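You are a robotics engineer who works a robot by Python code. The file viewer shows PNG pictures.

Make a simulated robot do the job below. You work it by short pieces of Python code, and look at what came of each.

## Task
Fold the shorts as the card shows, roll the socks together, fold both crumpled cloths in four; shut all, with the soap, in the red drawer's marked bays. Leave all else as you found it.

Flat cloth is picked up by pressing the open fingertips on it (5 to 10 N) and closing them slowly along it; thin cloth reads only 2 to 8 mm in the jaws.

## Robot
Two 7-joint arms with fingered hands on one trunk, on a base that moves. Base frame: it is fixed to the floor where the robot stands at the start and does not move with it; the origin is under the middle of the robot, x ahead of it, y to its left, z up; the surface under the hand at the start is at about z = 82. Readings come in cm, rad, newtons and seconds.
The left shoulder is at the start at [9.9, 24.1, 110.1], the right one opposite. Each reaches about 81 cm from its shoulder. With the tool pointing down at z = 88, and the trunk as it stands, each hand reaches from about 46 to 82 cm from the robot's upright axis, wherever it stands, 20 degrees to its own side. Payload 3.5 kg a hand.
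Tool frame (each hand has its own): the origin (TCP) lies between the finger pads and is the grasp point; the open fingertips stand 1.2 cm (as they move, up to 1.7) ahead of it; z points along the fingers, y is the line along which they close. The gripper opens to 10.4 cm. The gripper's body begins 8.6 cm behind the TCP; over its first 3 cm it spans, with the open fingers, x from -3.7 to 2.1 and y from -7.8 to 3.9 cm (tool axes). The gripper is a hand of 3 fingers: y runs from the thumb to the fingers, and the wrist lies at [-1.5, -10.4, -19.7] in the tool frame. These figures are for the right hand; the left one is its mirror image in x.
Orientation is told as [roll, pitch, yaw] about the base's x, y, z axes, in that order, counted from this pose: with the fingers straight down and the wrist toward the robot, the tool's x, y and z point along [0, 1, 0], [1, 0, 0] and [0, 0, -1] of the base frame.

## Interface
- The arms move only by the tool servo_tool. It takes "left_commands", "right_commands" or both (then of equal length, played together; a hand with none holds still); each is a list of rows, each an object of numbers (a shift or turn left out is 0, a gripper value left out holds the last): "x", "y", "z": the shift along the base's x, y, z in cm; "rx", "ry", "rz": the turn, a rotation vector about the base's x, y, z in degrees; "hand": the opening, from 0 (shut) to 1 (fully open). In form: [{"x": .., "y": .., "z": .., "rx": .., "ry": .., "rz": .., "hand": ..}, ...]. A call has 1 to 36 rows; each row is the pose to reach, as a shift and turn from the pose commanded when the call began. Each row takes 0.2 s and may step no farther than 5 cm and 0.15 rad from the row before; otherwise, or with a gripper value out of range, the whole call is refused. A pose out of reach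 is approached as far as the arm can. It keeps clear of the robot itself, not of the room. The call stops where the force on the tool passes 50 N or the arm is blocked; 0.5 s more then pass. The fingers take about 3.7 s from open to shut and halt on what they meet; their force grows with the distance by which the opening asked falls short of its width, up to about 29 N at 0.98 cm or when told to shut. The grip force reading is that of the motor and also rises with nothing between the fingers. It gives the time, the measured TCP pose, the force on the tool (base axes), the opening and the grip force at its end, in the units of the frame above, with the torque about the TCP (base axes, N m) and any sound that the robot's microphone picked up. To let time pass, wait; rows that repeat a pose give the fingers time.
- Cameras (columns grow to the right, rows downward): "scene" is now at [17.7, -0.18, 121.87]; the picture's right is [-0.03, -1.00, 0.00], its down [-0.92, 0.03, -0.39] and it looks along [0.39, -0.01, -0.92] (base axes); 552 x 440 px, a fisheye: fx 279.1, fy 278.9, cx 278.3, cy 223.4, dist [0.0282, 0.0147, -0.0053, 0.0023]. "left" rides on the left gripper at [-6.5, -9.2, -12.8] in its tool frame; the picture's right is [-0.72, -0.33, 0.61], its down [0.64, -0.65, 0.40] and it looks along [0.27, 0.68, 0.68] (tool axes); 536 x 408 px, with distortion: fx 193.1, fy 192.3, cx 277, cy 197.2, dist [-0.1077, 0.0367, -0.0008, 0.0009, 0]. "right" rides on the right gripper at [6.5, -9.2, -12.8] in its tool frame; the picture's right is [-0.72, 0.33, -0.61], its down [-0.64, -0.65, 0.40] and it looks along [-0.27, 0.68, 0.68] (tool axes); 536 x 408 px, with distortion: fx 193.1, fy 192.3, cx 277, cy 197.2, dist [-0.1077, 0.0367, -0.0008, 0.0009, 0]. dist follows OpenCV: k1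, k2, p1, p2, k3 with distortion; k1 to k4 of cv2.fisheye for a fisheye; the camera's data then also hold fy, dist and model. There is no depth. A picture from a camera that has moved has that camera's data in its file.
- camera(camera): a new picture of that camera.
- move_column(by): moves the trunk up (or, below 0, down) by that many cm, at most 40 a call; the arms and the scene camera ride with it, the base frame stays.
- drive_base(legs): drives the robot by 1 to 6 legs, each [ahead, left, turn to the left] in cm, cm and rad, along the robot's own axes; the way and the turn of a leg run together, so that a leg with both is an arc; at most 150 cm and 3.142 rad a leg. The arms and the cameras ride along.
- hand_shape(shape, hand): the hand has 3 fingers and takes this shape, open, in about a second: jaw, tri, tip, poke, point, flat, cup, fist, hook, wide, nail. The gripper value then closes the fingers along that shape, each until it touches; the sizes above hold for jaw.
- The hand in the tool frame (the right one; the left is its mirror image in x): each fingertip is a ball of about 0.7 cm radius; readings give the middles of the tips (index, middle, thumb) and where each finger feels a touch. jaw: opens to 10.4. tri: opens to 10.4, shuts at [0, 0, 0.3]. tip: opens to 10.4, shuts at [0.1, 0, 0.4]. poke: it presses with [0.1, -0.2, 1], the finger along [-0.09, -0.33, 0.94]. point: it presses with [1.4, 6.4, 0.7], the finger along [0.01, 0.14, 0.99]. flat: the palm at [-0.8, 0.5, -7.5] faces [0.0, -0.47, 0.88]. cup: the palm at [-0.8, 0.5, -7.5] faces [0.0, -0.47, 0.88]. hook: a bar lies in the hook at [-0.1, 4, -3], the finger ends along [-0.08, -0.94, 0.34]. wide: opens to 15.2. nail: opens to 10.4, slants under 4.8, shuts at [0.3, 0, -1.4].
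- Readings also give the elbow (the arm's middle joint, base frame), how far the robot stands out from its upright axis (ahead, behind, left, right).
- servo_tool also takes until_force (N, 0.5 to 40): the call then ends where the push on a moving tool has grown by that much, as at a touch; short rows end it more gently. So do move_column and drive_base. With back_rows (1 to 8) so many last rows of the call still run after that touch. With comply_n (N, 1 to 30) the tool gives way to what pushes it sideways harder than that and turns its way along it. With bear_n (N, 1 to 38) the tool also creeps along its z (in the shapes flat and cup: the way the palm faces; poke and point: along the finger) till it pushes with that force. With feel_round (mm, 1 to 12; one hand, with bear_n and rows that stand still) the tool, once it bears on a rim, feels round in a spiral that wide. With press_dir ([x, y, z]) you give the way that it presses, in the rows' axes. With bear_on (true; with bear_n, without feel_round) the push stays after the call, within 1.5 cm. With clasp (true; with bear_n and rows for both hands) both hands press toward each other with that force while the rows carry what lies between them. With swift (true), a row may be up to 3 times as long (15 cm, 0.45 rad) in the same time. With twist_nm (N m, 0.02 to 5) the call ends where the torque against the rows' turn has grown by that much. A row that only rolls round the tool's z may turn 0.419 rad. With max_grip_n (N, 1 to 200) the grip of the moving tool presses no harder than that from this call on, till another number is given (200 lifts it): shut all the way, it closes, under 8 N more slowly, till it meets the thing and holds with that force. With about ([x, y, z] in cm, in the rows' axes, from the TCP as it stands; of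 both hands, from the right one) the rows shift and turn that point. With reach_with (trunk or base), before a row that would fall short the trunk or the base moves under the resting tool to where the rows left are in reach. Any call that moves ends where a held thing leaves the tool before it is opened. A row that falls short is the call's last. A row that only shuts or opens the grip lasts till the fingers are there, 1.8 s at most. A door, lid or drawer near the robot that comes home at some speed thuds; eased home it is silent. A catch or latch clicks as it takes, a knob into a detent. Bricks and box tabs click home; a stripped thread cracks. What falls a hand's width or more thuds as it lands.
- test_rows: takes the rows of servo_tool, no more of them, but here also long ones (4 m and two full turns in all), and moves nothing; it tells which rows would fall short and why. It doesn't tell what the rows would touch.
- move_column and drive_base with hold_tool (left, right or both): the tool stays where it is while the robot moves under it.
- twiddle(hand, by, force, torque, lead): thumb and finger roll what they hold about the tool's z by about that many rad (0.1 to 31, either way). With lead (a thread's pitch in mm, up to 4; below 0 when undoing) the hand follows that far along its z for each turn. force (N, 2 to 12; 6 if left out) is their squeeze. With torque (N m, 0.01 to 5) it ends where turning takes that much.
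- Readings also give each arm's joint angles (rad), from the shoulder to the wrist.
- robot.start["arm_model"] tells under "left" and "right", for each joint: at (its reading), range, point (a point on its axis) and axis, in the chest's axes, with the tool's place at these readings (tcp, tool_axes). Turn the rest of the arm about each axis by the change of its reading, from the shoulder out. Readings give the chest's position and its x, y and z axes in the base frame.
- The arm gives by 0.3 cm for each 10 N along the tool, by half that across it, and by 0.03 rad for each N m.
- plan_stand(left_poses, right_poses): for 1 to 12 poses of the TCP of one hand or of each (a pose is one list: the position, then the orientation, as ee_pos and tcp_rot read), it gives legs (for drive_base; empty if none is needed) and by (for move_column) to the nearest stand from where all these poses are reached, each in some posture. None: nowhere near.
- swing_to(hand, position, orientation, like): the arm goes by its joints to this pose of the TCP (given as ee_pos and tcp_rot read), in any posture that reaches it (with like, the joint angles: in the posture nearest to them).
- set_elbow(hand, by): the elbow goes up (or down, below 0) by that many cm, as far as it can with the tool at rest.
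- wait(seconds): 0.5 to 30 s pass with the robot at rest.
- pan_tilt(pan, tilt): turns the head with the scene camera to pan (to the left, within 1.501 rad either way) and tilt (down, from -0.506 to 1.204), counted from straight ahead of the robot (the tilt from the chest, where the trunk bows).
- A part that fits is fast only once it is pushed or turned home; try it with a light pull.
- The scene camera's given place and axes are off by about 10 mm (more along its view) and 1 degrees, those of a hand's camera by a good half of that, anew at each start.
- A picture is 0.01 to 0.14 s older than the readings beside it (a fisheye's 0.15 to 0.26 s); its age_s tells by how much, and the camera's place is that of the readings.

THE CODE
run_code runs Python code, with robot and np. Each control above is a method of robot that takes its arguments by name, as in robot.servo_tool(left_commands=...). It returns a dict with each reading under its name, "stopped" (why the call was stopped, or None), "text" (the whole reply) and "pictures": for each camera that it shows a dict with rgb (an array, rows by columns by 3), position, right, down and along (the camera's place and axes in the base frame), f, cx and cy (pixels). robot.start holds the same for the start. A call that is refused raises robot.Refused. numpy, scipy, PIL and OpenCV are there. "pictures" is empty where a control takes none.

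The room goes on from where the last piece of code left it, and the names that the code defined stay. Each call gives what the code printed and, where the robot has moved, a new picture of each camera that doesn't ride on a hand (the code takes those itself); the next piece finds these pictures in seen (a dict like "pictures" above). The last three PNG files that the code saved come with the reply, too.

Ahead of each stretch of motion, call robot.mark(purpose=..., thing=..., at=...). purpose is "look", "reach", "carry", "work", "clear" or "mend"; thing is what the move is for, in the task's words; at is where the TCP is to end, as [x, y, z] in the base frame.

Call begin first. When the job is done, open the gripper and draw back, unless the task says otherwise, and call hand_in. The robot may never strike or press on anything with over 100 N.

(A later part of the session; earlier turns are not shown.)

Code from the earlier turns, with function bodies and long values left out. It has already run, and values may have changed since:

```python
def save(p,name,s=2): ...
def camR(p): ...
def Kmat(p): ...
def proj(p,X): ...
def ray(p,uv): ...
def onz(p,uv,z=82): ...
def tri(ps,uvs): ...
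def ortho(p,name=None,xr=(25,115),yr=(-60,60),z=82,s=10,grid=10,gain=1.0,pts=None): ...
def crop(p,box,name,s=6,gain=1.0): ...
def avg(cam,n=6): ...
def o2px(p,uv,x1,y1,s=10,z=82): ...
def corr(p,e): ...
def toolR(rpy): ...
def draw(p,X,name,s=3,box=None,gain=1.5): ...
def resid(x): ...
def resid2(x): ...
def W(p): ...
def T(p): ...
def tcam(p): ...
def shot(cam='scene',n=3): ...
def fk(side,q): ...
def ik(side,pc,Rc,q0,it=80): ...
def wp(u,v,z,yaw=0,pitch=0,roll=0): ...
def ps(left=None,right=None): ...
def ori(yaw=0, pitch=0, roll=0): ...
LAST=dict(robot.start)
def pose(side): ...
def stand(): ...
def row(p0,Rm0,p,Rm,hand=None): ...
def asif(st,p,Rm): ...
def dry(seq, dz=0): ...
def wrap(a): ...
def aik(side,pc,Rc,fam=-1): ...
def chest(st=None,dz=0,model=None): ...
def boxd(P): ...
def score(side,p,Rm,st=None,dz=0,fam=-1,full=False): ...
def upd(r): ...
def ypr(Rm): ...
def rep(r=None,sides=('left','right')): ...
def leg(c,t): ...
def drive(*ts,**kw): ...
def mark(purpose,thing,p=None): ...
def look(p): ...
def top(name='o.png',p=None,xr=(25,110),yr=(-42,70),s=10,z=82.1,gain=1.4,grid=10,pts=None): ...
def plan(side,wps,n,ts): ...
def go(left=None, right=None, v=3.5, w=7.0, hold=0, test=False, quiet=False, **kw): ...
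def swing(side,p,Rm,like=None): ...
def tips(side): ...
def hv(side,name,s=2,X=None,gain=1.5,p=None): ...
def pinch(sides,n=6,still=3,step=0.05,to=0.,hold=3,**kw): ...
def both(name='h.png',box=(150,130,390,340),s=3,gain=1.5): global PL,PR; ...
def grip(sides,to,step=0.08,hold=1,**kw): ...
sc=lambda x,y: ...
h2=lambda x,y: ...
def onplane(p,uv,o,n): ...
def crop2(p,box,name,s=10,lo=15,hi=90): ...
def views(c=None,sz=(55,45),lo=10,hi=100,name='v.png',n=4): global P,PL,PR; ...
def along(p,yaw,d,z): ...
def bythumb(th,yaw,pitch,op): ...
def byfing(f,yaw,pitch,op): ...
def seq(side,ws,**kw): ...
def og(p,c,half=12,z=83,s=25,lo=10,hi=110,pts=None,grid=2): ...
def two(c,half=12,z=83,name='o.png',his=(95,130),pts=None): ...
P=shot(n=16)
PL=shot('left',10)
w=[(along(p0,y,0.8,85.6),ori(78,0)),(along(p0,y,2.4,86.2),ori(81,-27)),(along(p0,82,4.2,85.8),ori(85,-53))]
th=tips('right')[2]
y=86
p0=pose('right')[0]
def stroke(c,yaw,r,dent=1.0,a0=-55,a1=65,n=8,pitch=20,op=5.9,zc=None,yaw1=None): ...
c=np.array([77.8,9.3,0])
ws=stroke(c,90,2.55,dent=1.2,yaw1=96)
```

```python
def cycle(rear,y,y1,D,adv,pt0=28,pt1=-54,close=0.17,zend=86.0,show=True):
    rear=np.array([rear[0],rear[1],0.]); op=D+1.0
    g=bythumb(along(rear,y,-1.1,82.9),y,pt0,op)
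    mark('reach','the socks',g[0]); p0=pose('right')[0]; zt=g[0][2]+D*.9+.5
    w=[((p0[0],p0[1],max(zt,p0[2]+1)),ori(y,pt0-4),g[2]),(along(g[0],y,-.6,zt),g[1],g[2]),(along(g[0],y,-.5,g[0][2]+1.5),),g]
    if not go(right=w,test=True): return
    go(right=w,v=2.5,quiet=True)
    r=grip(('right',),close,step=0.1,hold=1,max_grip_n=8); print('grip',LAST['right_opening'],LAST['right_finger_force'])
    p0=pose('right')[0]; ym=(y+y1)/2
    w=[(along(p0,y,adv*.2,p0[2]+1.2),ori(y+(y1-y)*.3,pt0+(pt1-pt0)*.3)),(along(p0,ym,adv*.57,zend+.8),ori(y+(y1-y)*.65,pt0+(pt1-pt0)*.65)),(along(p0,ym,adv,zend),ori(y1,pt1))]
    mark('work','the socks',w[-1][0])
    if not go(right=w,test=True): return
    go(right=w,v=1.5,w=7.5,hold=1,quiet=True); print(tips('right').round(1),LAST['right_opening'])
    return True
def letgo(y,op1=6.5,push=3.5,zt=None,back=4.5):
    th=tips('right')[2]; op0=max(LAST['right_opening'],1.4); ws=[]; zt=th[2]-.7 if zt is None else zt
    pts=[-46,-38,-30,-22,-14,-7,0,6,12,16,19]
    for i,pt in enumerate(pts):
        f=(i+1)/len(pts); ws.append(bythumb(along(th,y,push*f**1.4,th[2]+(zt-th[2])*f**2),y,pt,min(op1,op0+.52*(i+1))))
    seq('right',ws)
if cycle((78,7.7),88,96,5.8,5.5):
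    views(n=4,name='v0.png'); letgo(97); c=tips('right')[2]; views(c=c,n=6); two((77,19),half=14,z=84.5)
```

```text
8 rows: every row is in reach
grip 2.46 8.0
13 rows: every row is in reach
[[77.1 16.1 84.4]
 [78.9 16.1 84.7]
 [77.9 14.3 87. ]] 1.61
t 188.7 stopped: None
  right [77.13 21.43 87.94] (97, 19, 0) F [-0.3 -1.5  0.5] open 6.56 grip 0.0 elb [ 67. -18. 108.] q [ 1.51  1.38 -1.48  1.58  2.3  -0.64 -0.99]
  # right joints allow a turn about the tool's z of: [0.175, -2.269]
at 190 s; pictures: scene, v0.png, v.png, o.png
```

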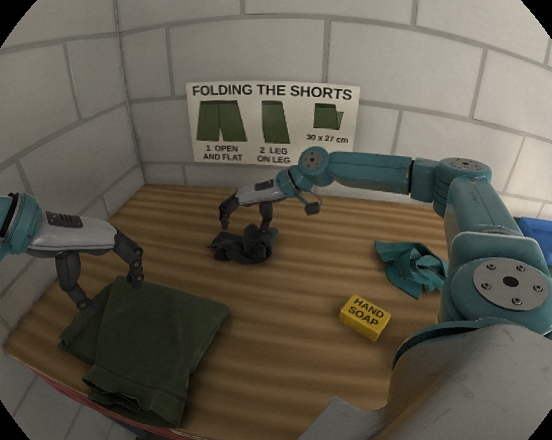

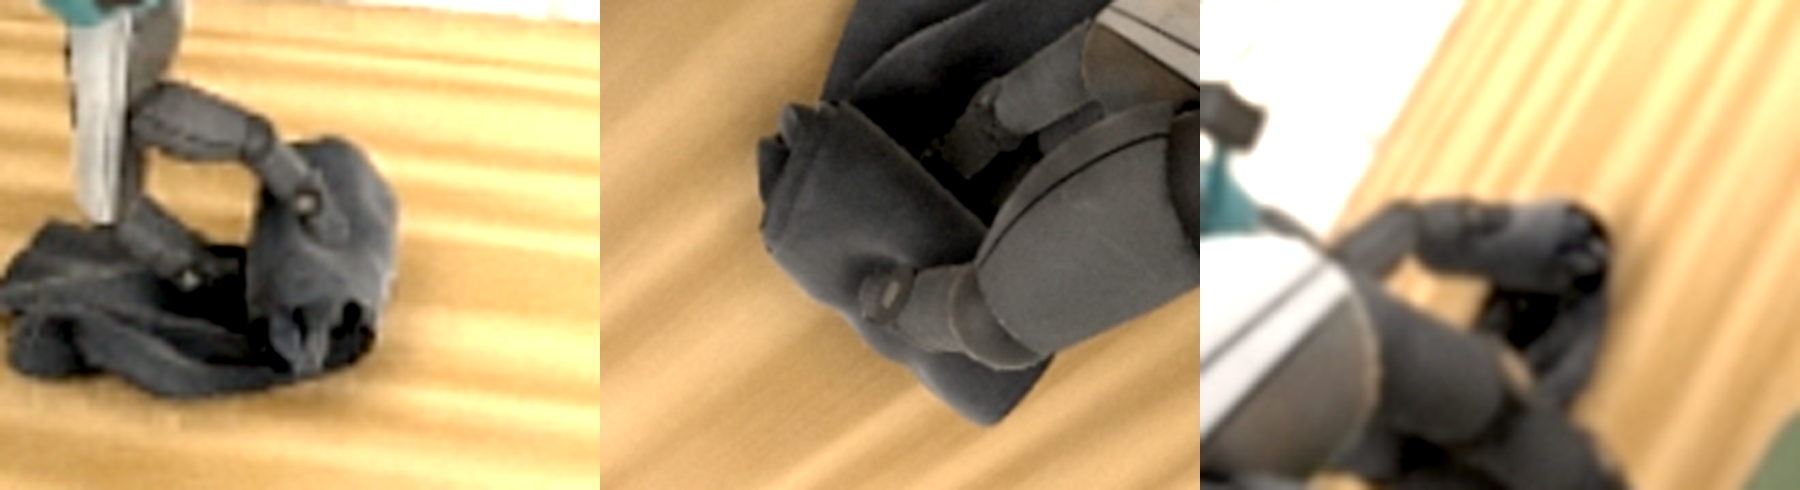

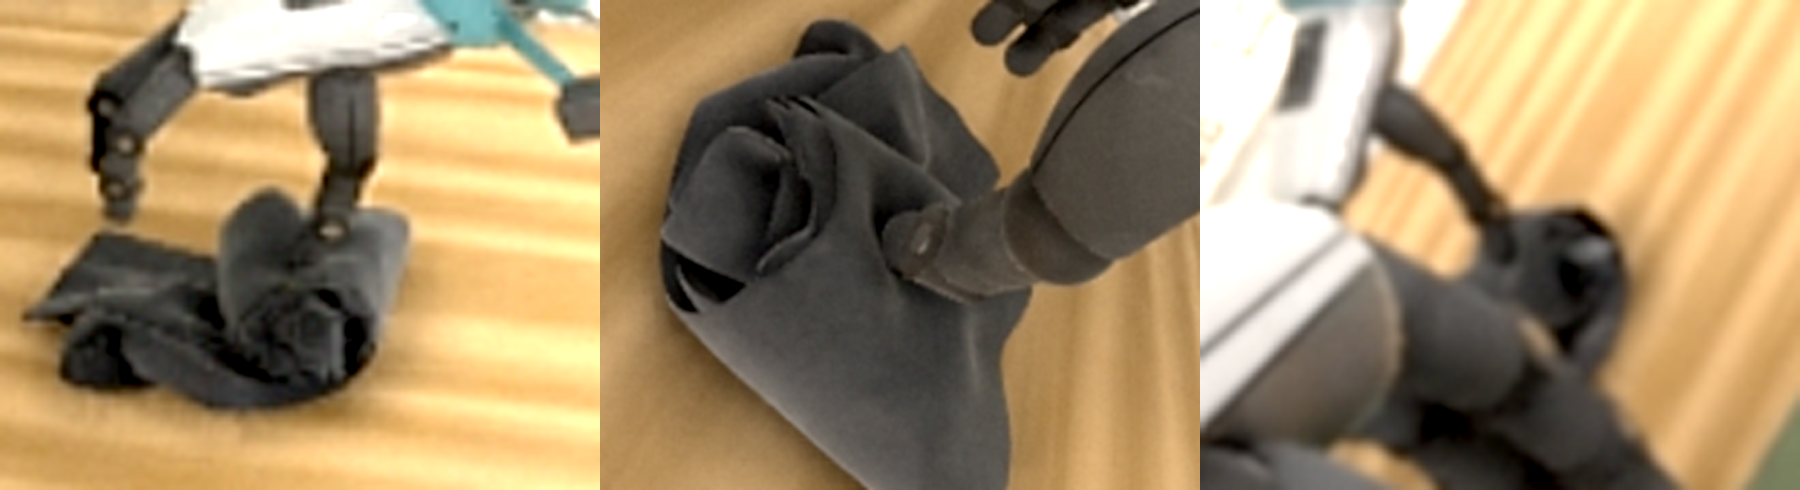

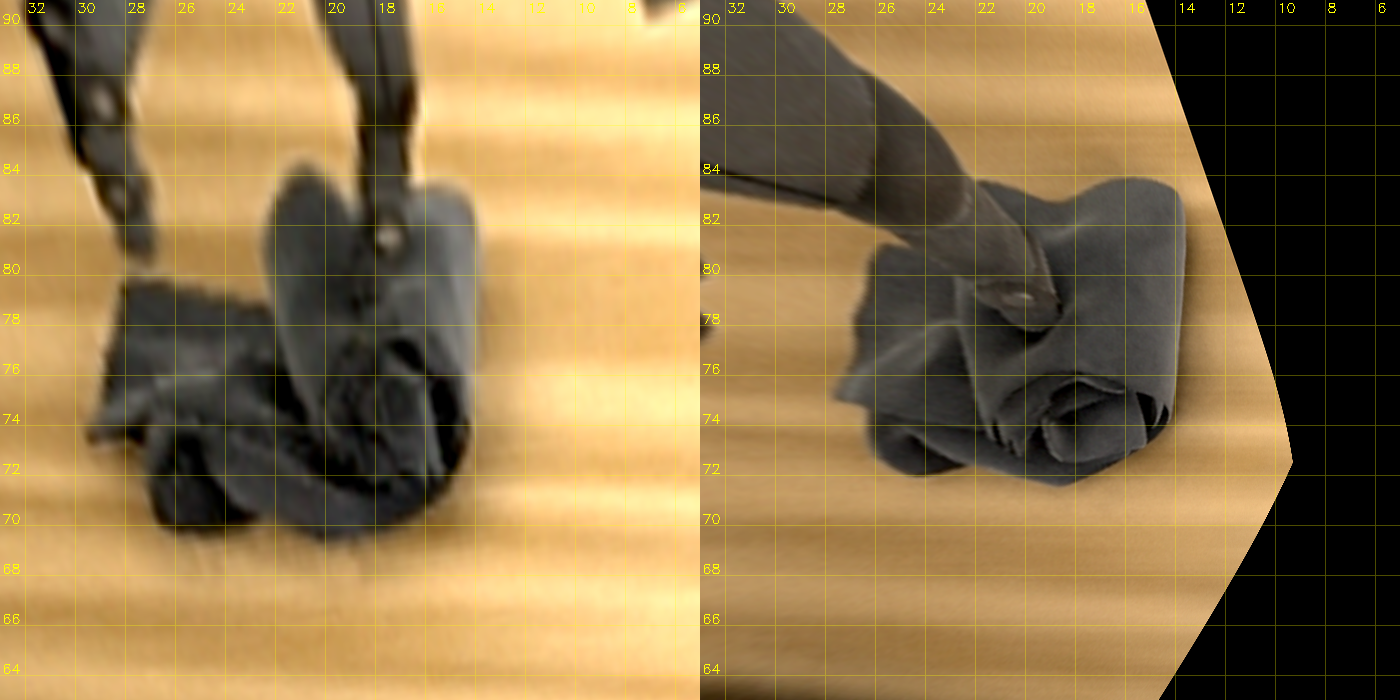

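```python
def hover(rear,y,D,pt0=28):
    rear=np.array([rear[0],rear[1],0.]); g=bythumb(along(rear,y,-1.1,82.9),y,pt0,D+1.0)
    mark('reach','the socks',g[0]); p0=pose('right')[0]; zt=g[0][2]+D*.75+.5
    w=[((p0[0],p0[1],max(zt,p0[2]+1.5)),ori(y,pt0-4),g[2]),(along(g[0],y,-.6,zt),g[1],g[2])]
    if go(right=w,test=True): go(right=w,v=2.5,quiet=True)
def turn(rear,y,y1,D,adv,pt0=28,pt1=-54,close=0.17,zend=86.0,du=0):
    rear=np.array([rear[0],rear[1],0.]); g=bythumb(along(rear,y,-1.1,82.9),y,pt0,D+1.0)
    go(right=[(along(g[0],y,-.5,g[0][2]+1.5),g[1],g[2]),g],v=2,quiet=True)
    r=grip(('right',),close,step=0.1,hold=1,max_grip_n=8); print('grip',LAST['right_opening'],LAST['right_finger_force'])
    p0=pose('right')[0]; ym=(y+y1)/2; s=np.array([du,0,0])
    w=[(along(p0,y,adv*.2,p0[2]+1.2)+s*.3,ori(y+(y1-y)*.3,pt0+(pt1-pt0)*.3)),(along(p0,ym,adv*.57,zend+.8)+s*.7,ori(y+(y1-y)*.65,pt0+(pt1-pt0)*.65)),(along(p0,ym,adv,zend)+s,ori(y1,pt1))]
    mark('work','the socks',w[-1][0])
    if not go(right=w,test=True): return
    go(right=w,v=1.5,w=7.5,hold=1,quiet=True); print(tips('right').round(1),LAST['right_opening']); return True
hover((77.2,14),92,7); views(c=(77,18,85),n=5); two((77,19),half=14,z=84.7)
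```

```text
3 rows: every row is in reach
at 192 s; pictures: scene, v.png, o.png
```

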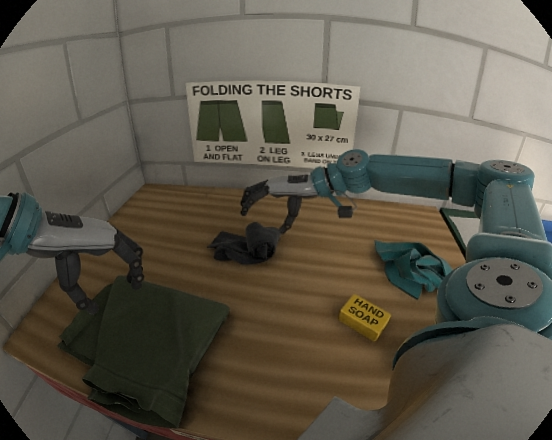

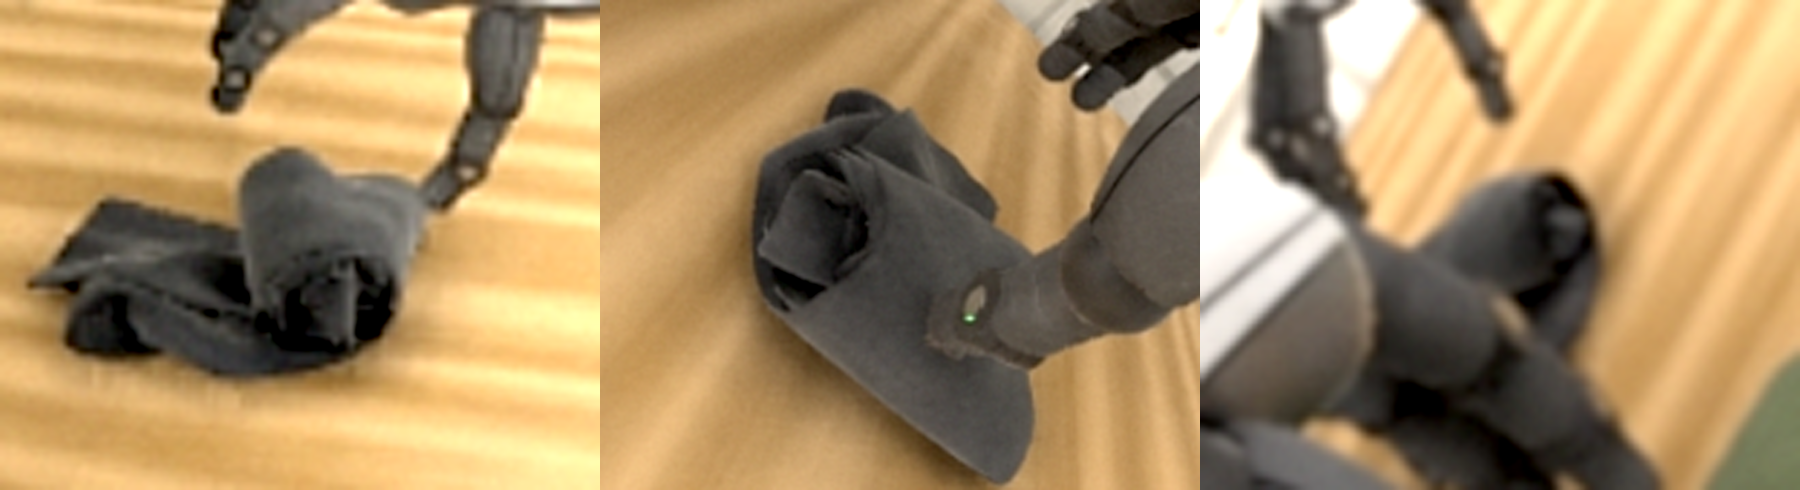

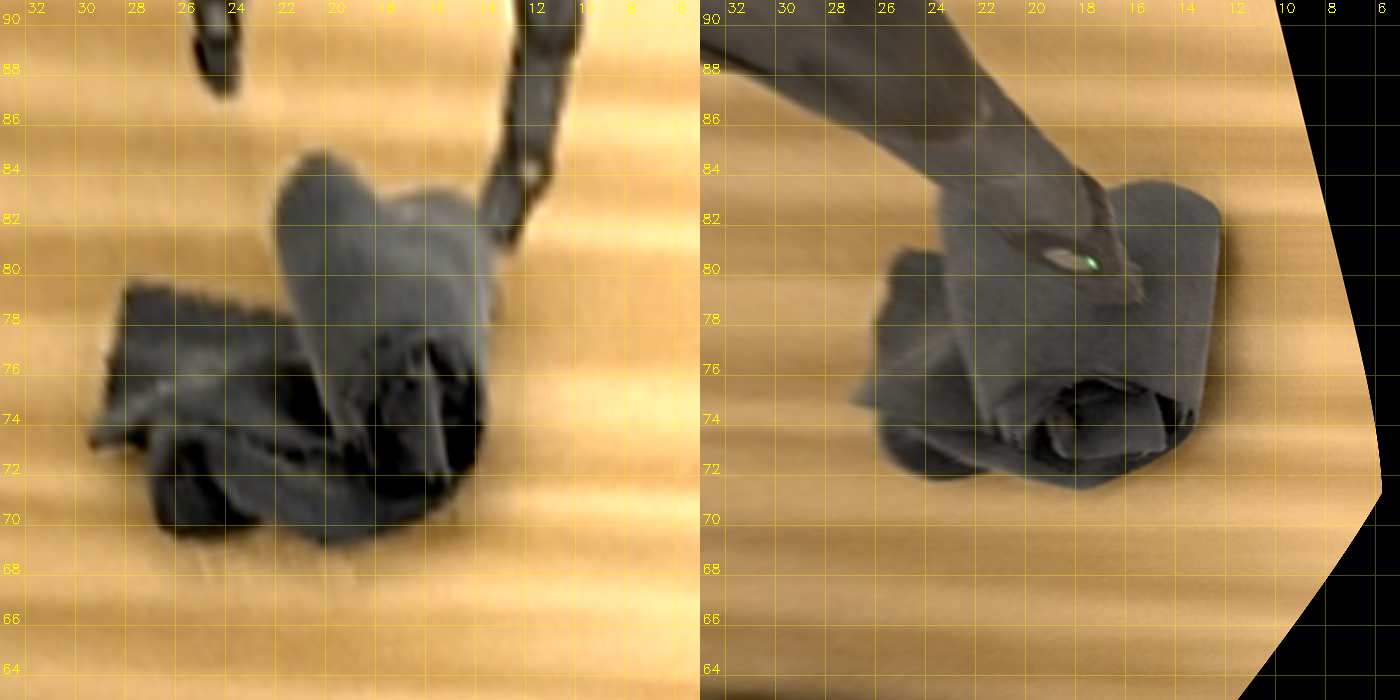

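```python
if turn((77.3,13.5),92,100,6.8,6.0,zend=86.5,close=0.18,du=-0.8):
    views(n=3,name='v0.png'); letgo(100,op1=7,push=4.0)
    hover((76,20),98,7); views(c=(76,24,85),n=5); two((76,24),half=14,z=84.7)
```

```text
grip 2.6 7.5
13 rows: every row is in reach
[[75.  22.9 84.9]
 [76.7 23.3 84.7]
 [76.  21.3 87.5]] 1.61
t 205.7 stopped: None
  right [74.65 29.02 88.46] (100, 19, 0) F [ 0.7 -1.8  0.5] open 7.02 grip 0.1 elb [ 67. -12. 102.] q [ 1.12  1.1  -0.83  1.5   1.84 -0.83 -0.7 ]
  # right joints allow a turn about the tool's z of: [3.491, -1.396]
3 rows: every row is in reach
at 208 s; pictures: scene, v0.png, v.png, o.png
```

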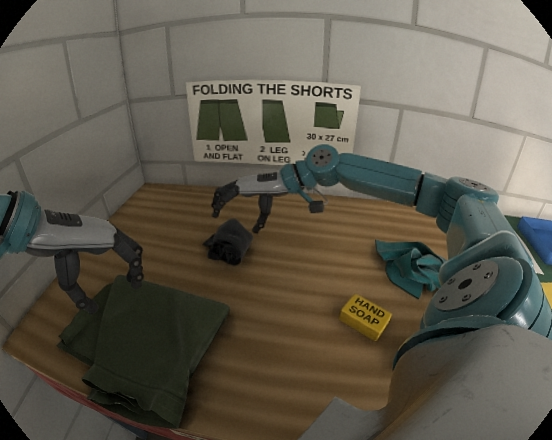

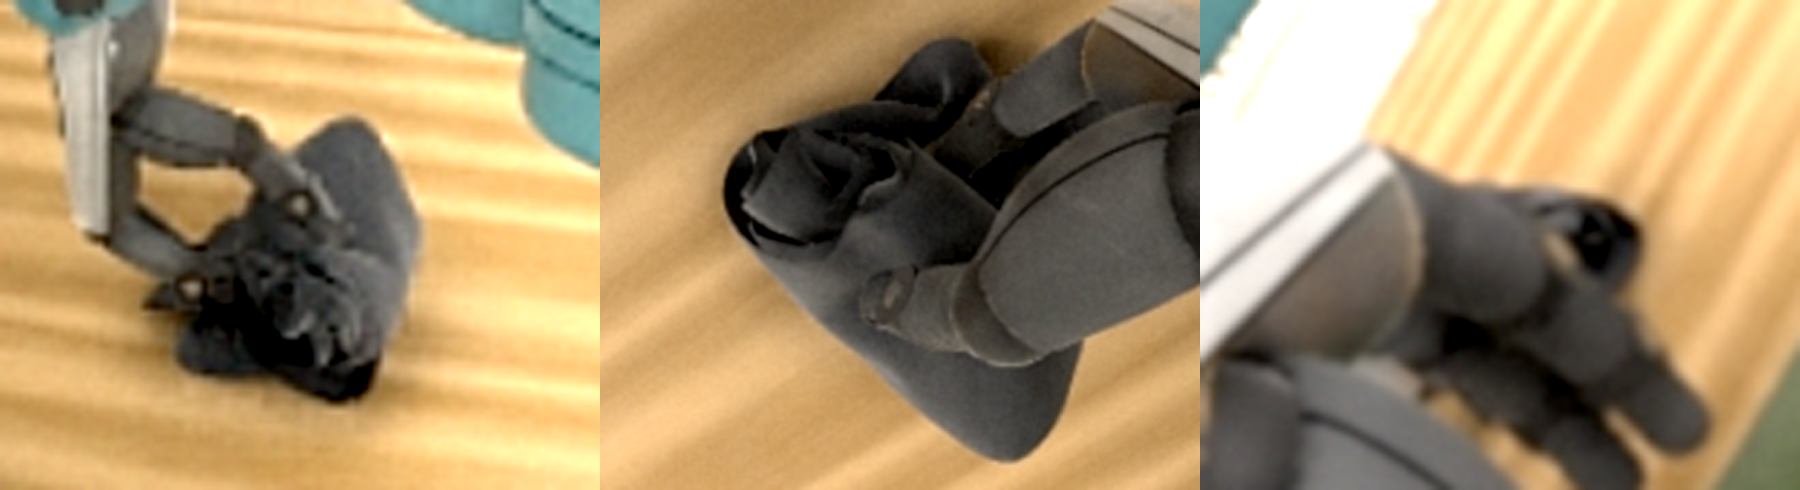

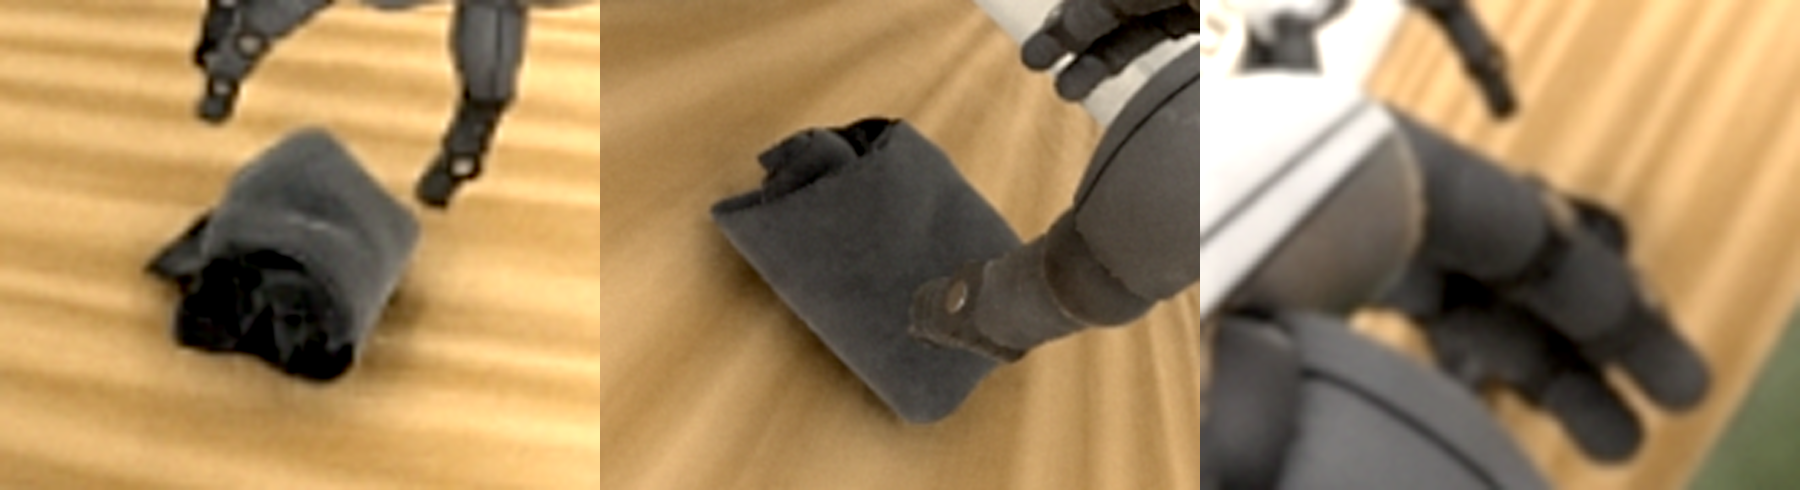

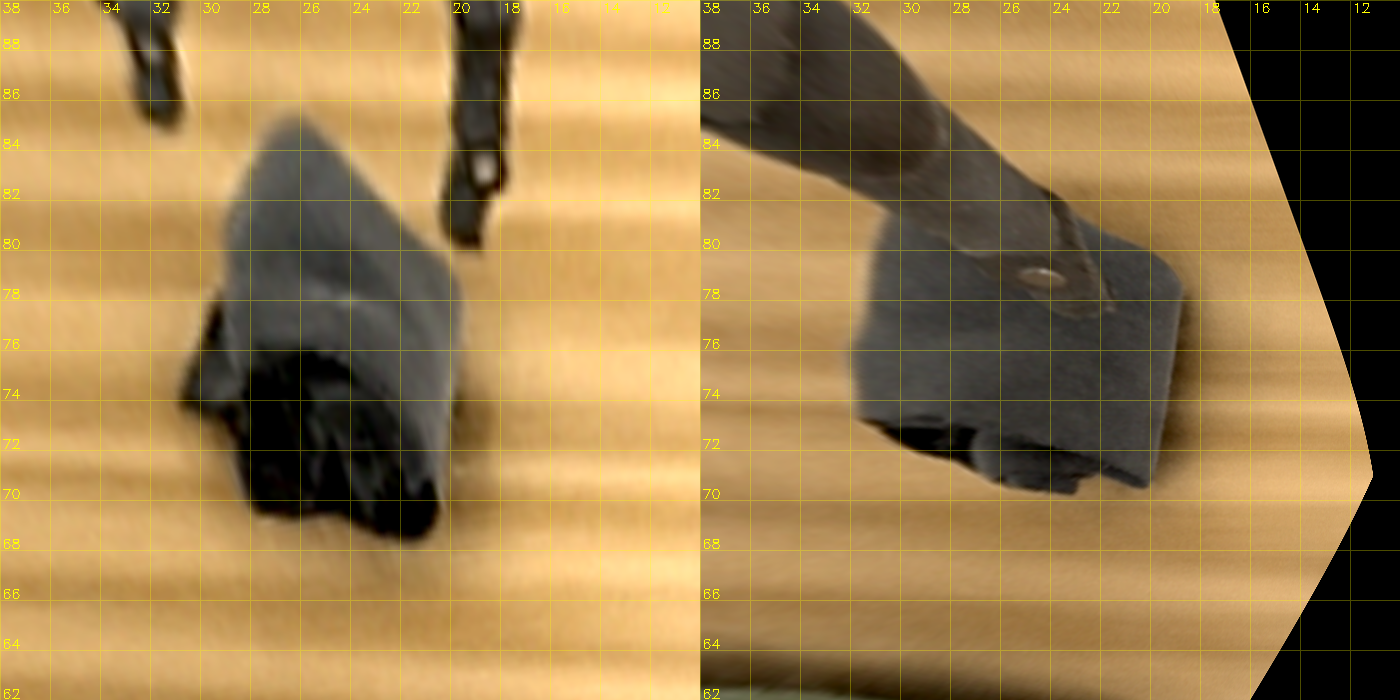

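```python
if turn((75.3,20.2),92,98,7.6,6.0,pt0=26,zend=87,close=0.2):
    views(n=3,name='v0.png')
    p0,Rm=pose('right')
    w=[(p0+[-2,0,5],ori(98,-52)),((58,20,94),ori(95,-50)),((46,10,90.5),ori(92,-48))]
    if go(right=w,test=True):
        mark('carry','the socks',(46,11,86.5)); go(right=w,v=3,hold=1); look((50,5,82)); views(n=3)
```

```text
grip 2.97 7.8
12 rows: right hand would fall short: row 12 (row 12: the arm is stretched; short by 0.8 cm and 0.087 rad; the last pose is in reach with the trunk moved by -5.0 cm; with reach_with the robot looks for a place from which the rows are in reach)
at 212 s; pictures: scene
```

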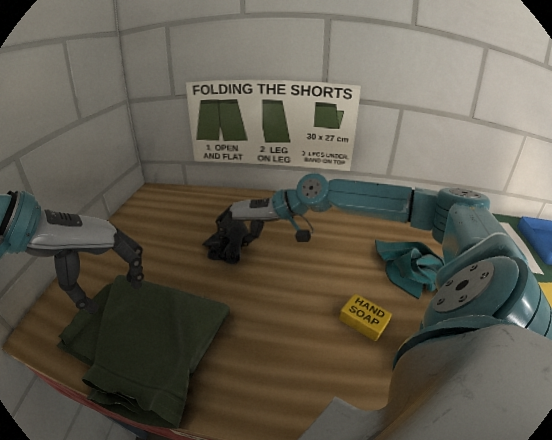

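```python
p0,Rm=pose('right'); print(p0)
w=[(along(p0,92,1.1,p0[2]+1.2),ori(93,2)),(along(p0,94,3,87.4),ori(95,-22)),(along(p0,98,4.8,87.6),ori(96,-42)),((69,27,92),ori(96,-50)),((57,18,94),ori(94,-52)),((46,10,91),ori(92,-52))]
if go(right=w,test=True):
    mark('work','the socks',w[2][0]); go(right=w[:3],v=1.5,w=7.5,quiet=True); views(n=2,name='v0.png')
    mark('carry','the socks',(46,11,86.5)); go(right=w[3:],v=3,hold=1); look((50,5,82)); views(n=3)
```

```text
[75.16492989 23.53835838 85.39      ]
21 rows: every row is in reach
t 217.7 stopped: None
  right [45.95 10.07 90.94] (92, -52, -1) F [-0.3  2.   0. ] open 1.72 grip 0.7 elb [ 67.   0. 113.] q [ 1.91  0.76 -1.65  2.3   1.83 -1.68  0.89]
  # right joints allow a turn about the tool's z of: [2.094, -1.92]
at 219 s; pictures: scene, v0.png, v.png
```

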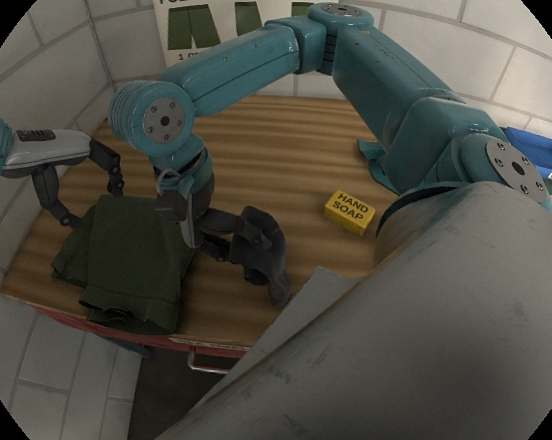

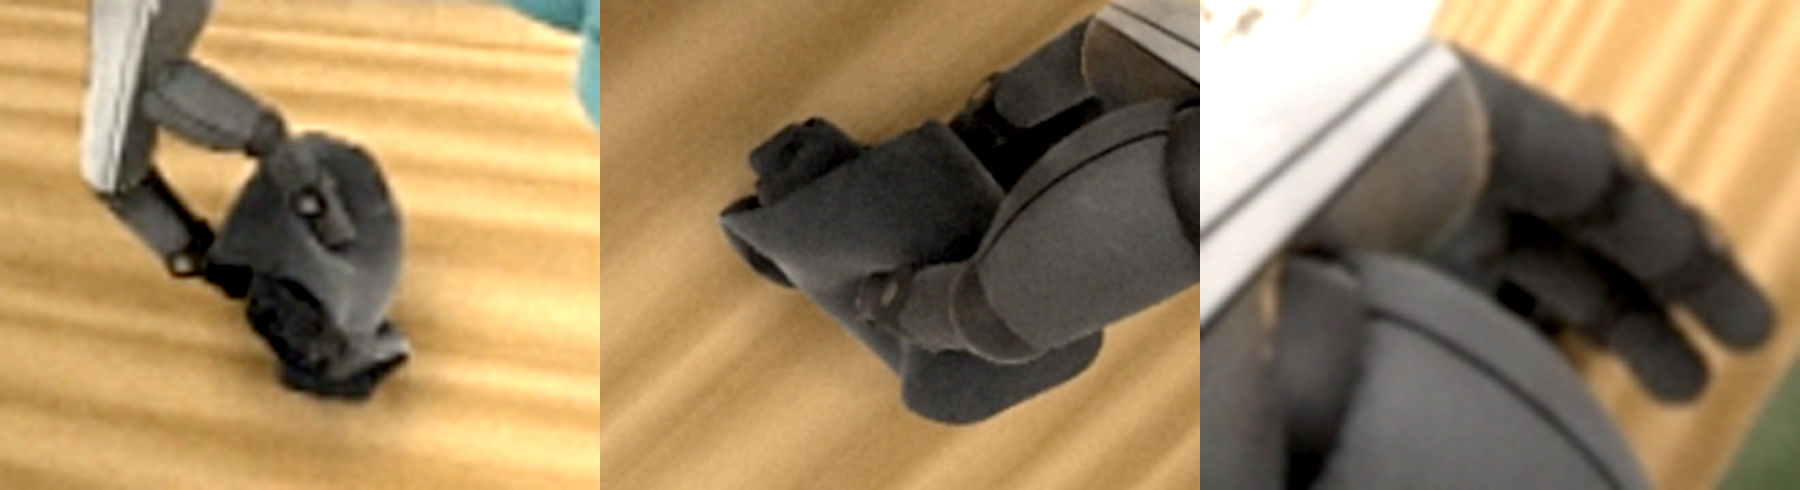

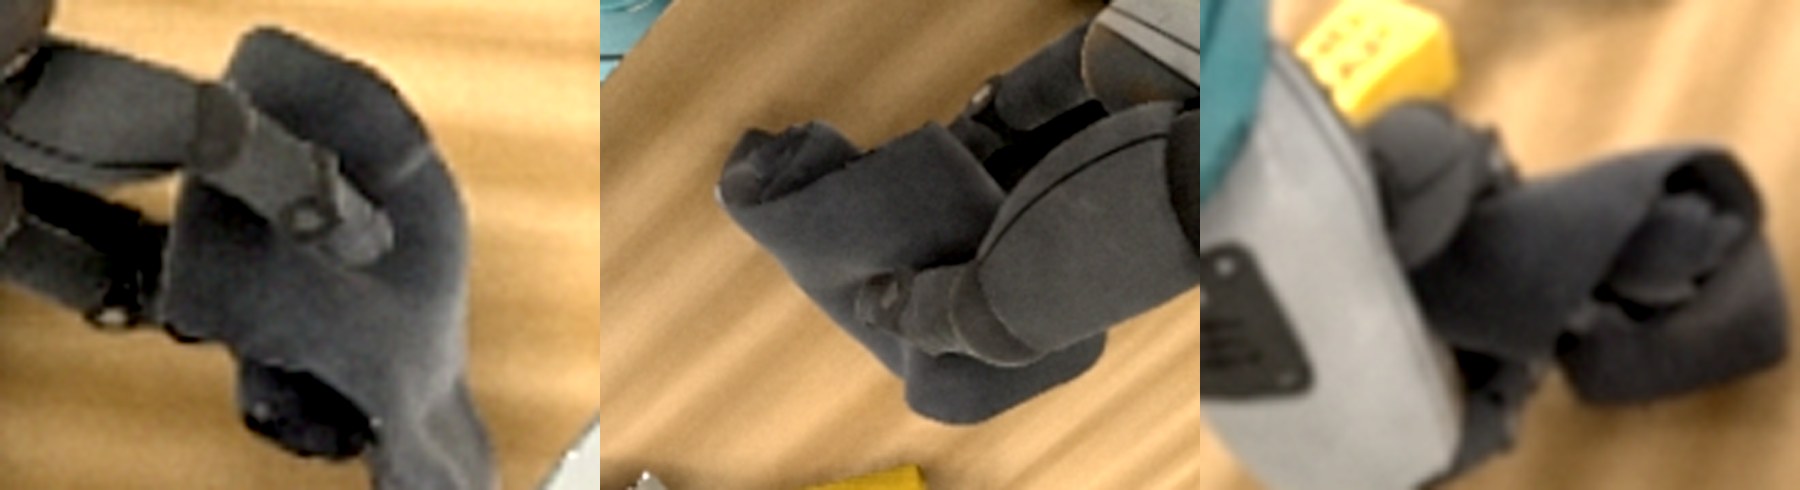

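```python
crop2(P,(190,185,320,325),'c1.png',7,8,100); draw(PL,np.zeros((0,3)),'l.png',s=2,gain=1.8)
```

```text
at 219 s; pictures: c1.png, l.png
```

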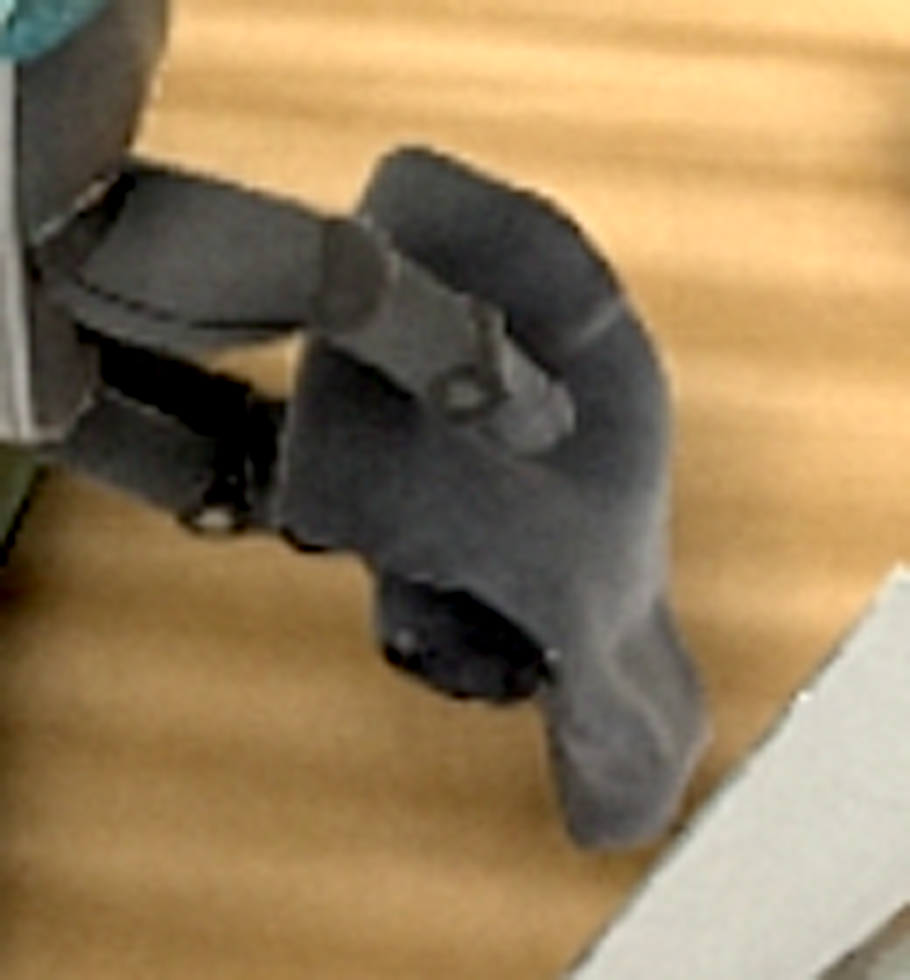

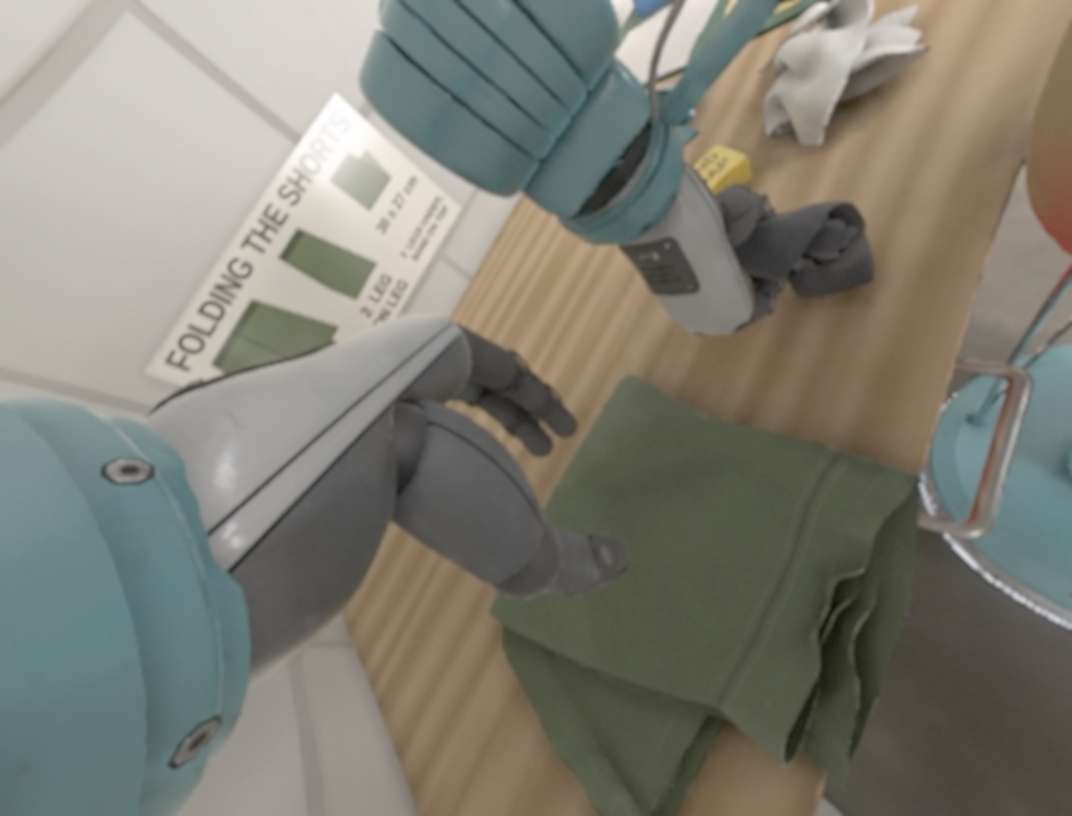

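```python
s7=lambda x,y:(x/7+190-.5,y/7+185-.5)
for a,b in [(s7(600,848),h2(873,277)),(s7(707,735),h2(850,203)),(s7(450,690),h2(826,252)),(s7(283,530),h2(790,283))]:
    X,e=tri([P,PL],[a,b]); print(X.round(1),np.round(e,1))
crop2(PL,(350,85,450,170),'c2.png',10,15,110); print(tips('right').round(1))
```

```text
[40.7  7.  82.6] [0.2 0.2]
[41.9  4.8 88.1] [0.7 0.7]
[42.1  9.9 89. ] [0.7 0.7]
[43.8 13.4 90.6] [0.1 0.1]
[[45.4 10.8 89.3]
 [47.1 10.9 89.4]
 [46.1  8.7 92. ]]
at 219 s; pictures: c2.png
```

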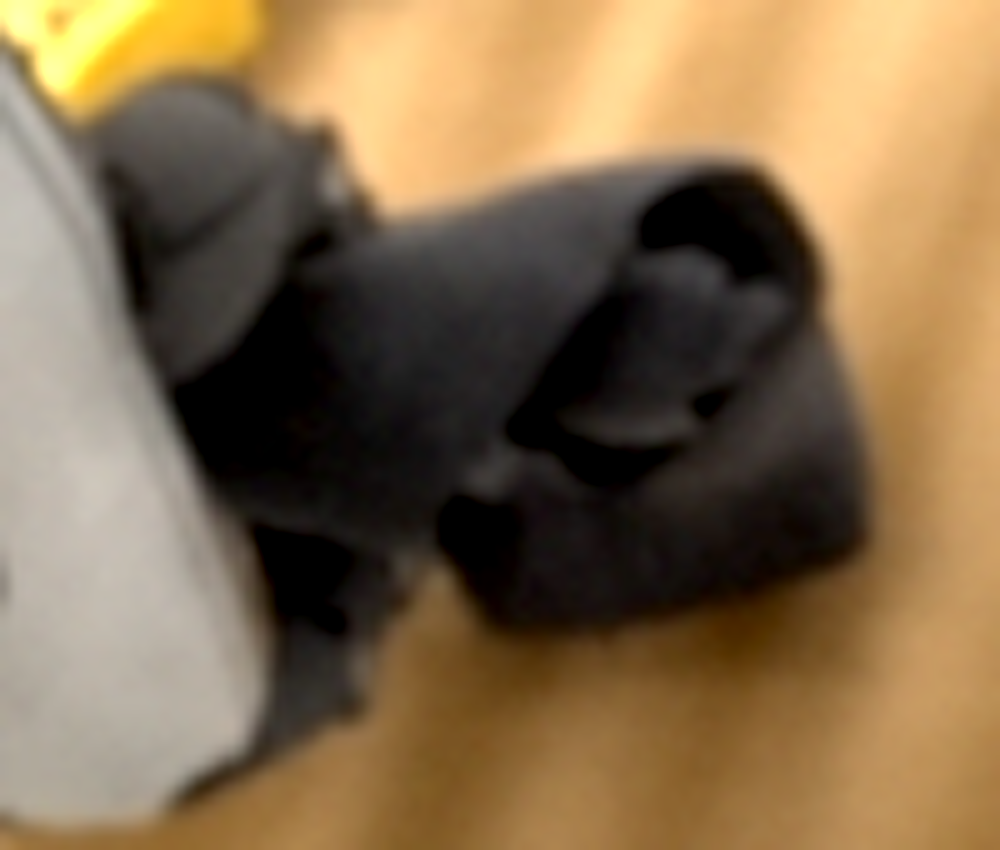

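```python
w=[((45.8,9.0,89.5),ori(92,-52)),((45.2,6.8,87.6),ori(92,-52)),((45,6.3,86.6),ori(92,-52))]
if go(right=w,test=True):
    go(right=w,v=1.2,quiet=True); views(n=3,name='v0.png')
    mark('clear','the socks',(50,8,96))
    letgo(92,op1=7,push=2.5)
    go(right=[(pose('right')[0]+[.5,-.5,4],ori(88,15)),((62,2,99),ori(60,5),0.6)],v=3); views(c=(45,8,85),n=5); two((46,8),half=12,z=85)
```

```text
2 rows: every row is in reach
t 223.6 stopped: None
  right [45.03  6.6  86.52] (92, -46, 0) F [0.1 0.8 0.3] open 2.64 grip 0.0 elb [ 68.  -4. 110.] q [ 1.81  0.89 -1.7   2.51  1.61 -1.58  0.98]
  # right hand out of reach, approached as far as the arm can: row 2 (row 2: joint 4 at its end (1 is at the shoulder); short by 0.4 cm and 0.14 rad) | right joints allow a turn about the tool's z of: [0.0, -3.84]
t 224.3 stopped: None
  right [45.12  6.72 86.5 ] (92, -45, 0) F [-0.5  0.2  0.1] open 6.49 grip 0.1 elb [ 68.  -4. 110.] q [ 1.81  0.9  -1.7   2.51  1.61 -1.57  0.97]
  # right hand out of reach, approached as far as the arm can: row 1 (row 1: joint 4 at its end (1 is at the shoulder); short by 0.1 cm and 0.07 rad) | right joints allow a turn about the tool's z of: [0.0, -3.84]
at 226 s; pictures: scene, v0.png, v.png, o.png
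```

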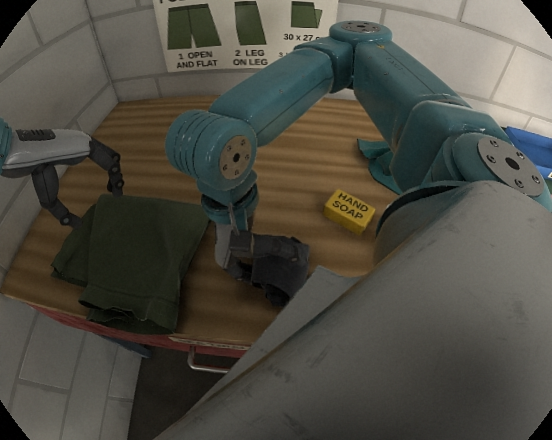

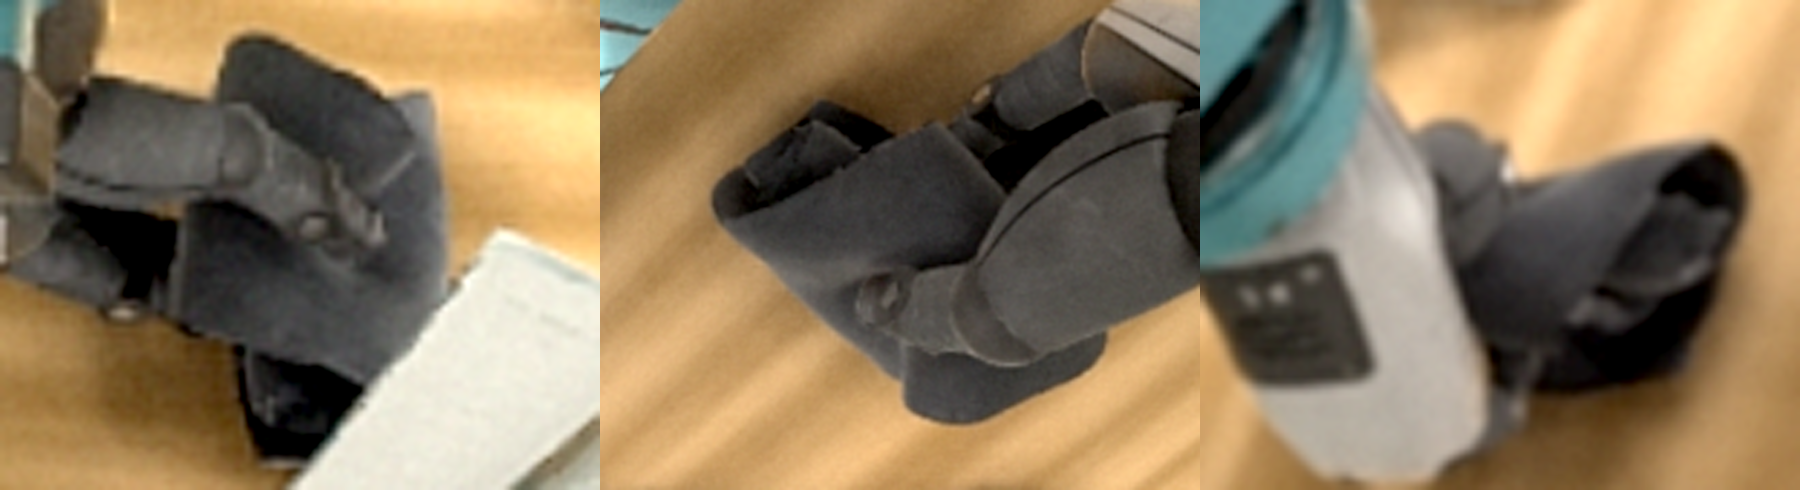

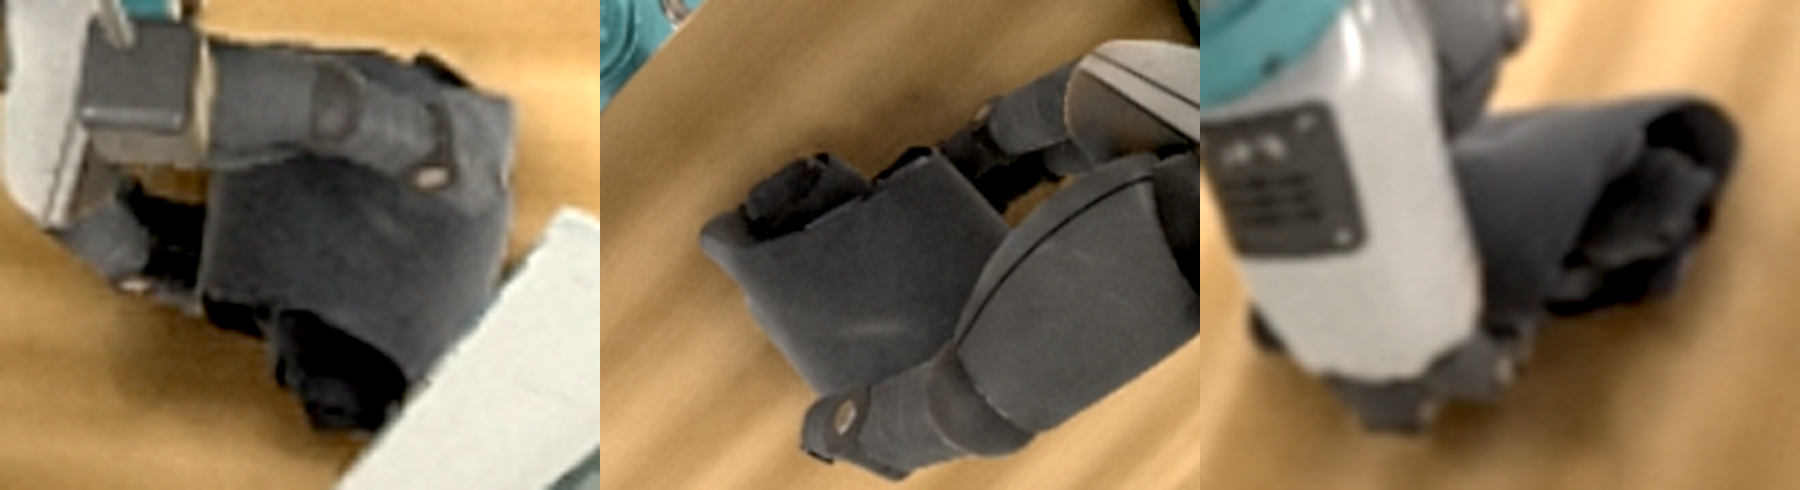

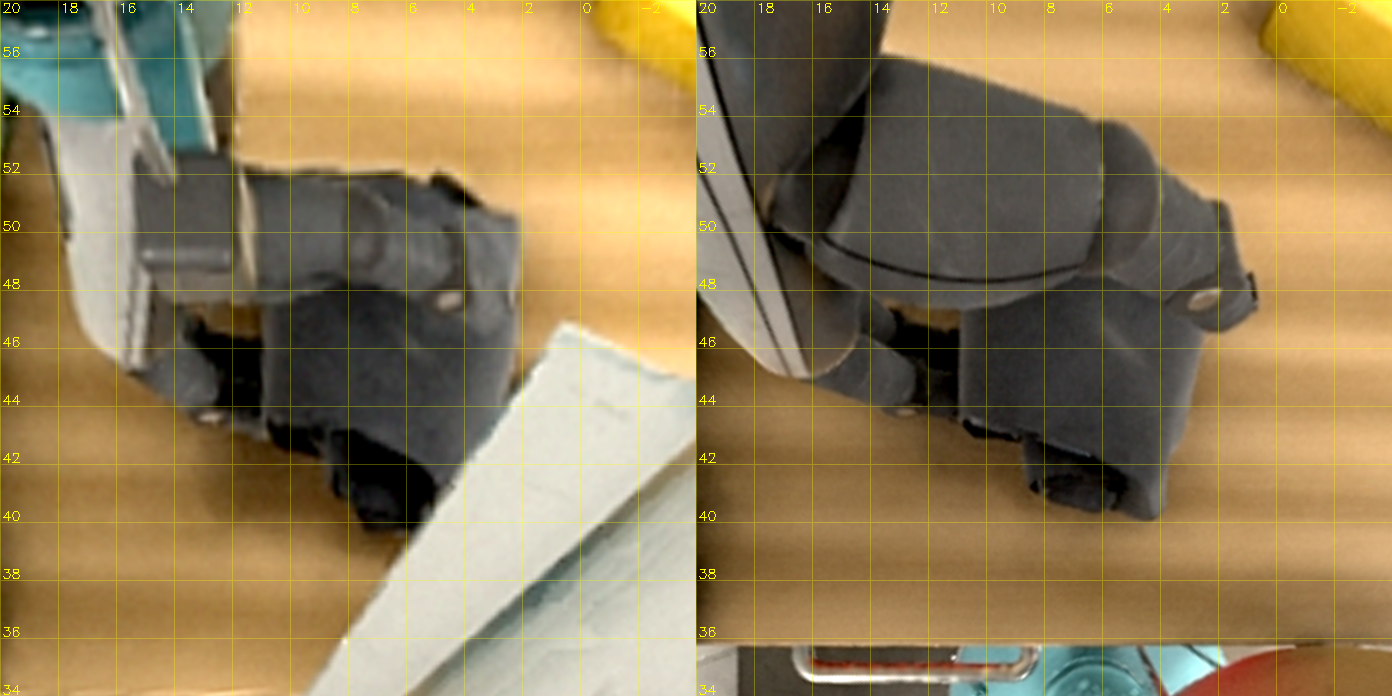

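```python
w=[((45.3,10.2,86.9),ori(92,-45),0.75),((46,12.5,89.5),ori(90,-42),0.75),((52,13,96),ori(80,-28),0.7),((68,4,99),ori(55,0),0.55)]
if go(right=w,test=True):
    go(right=w,v=2.5); views(c=(45,7,85),n=5); two((46,8),half=12,z=85); top('o1.png',P)
```

```text
11 rows: every row is in reach
t 229.6 stopped: None
  right [68.01  3.98 99.04] (55, 0, 0) F [-0.   0.1  0.8] open 5.83 grip 0.1 elb [ 59. -31. 108.] q [ 2.1   1.9  -1.44  2.4   1.5  -1.37  0.52]
  # right joints allow a turn about the tool's z of: [0.349, -3.665]
at 230 s; pictures: scene, v.png, o.png, o1.png
```

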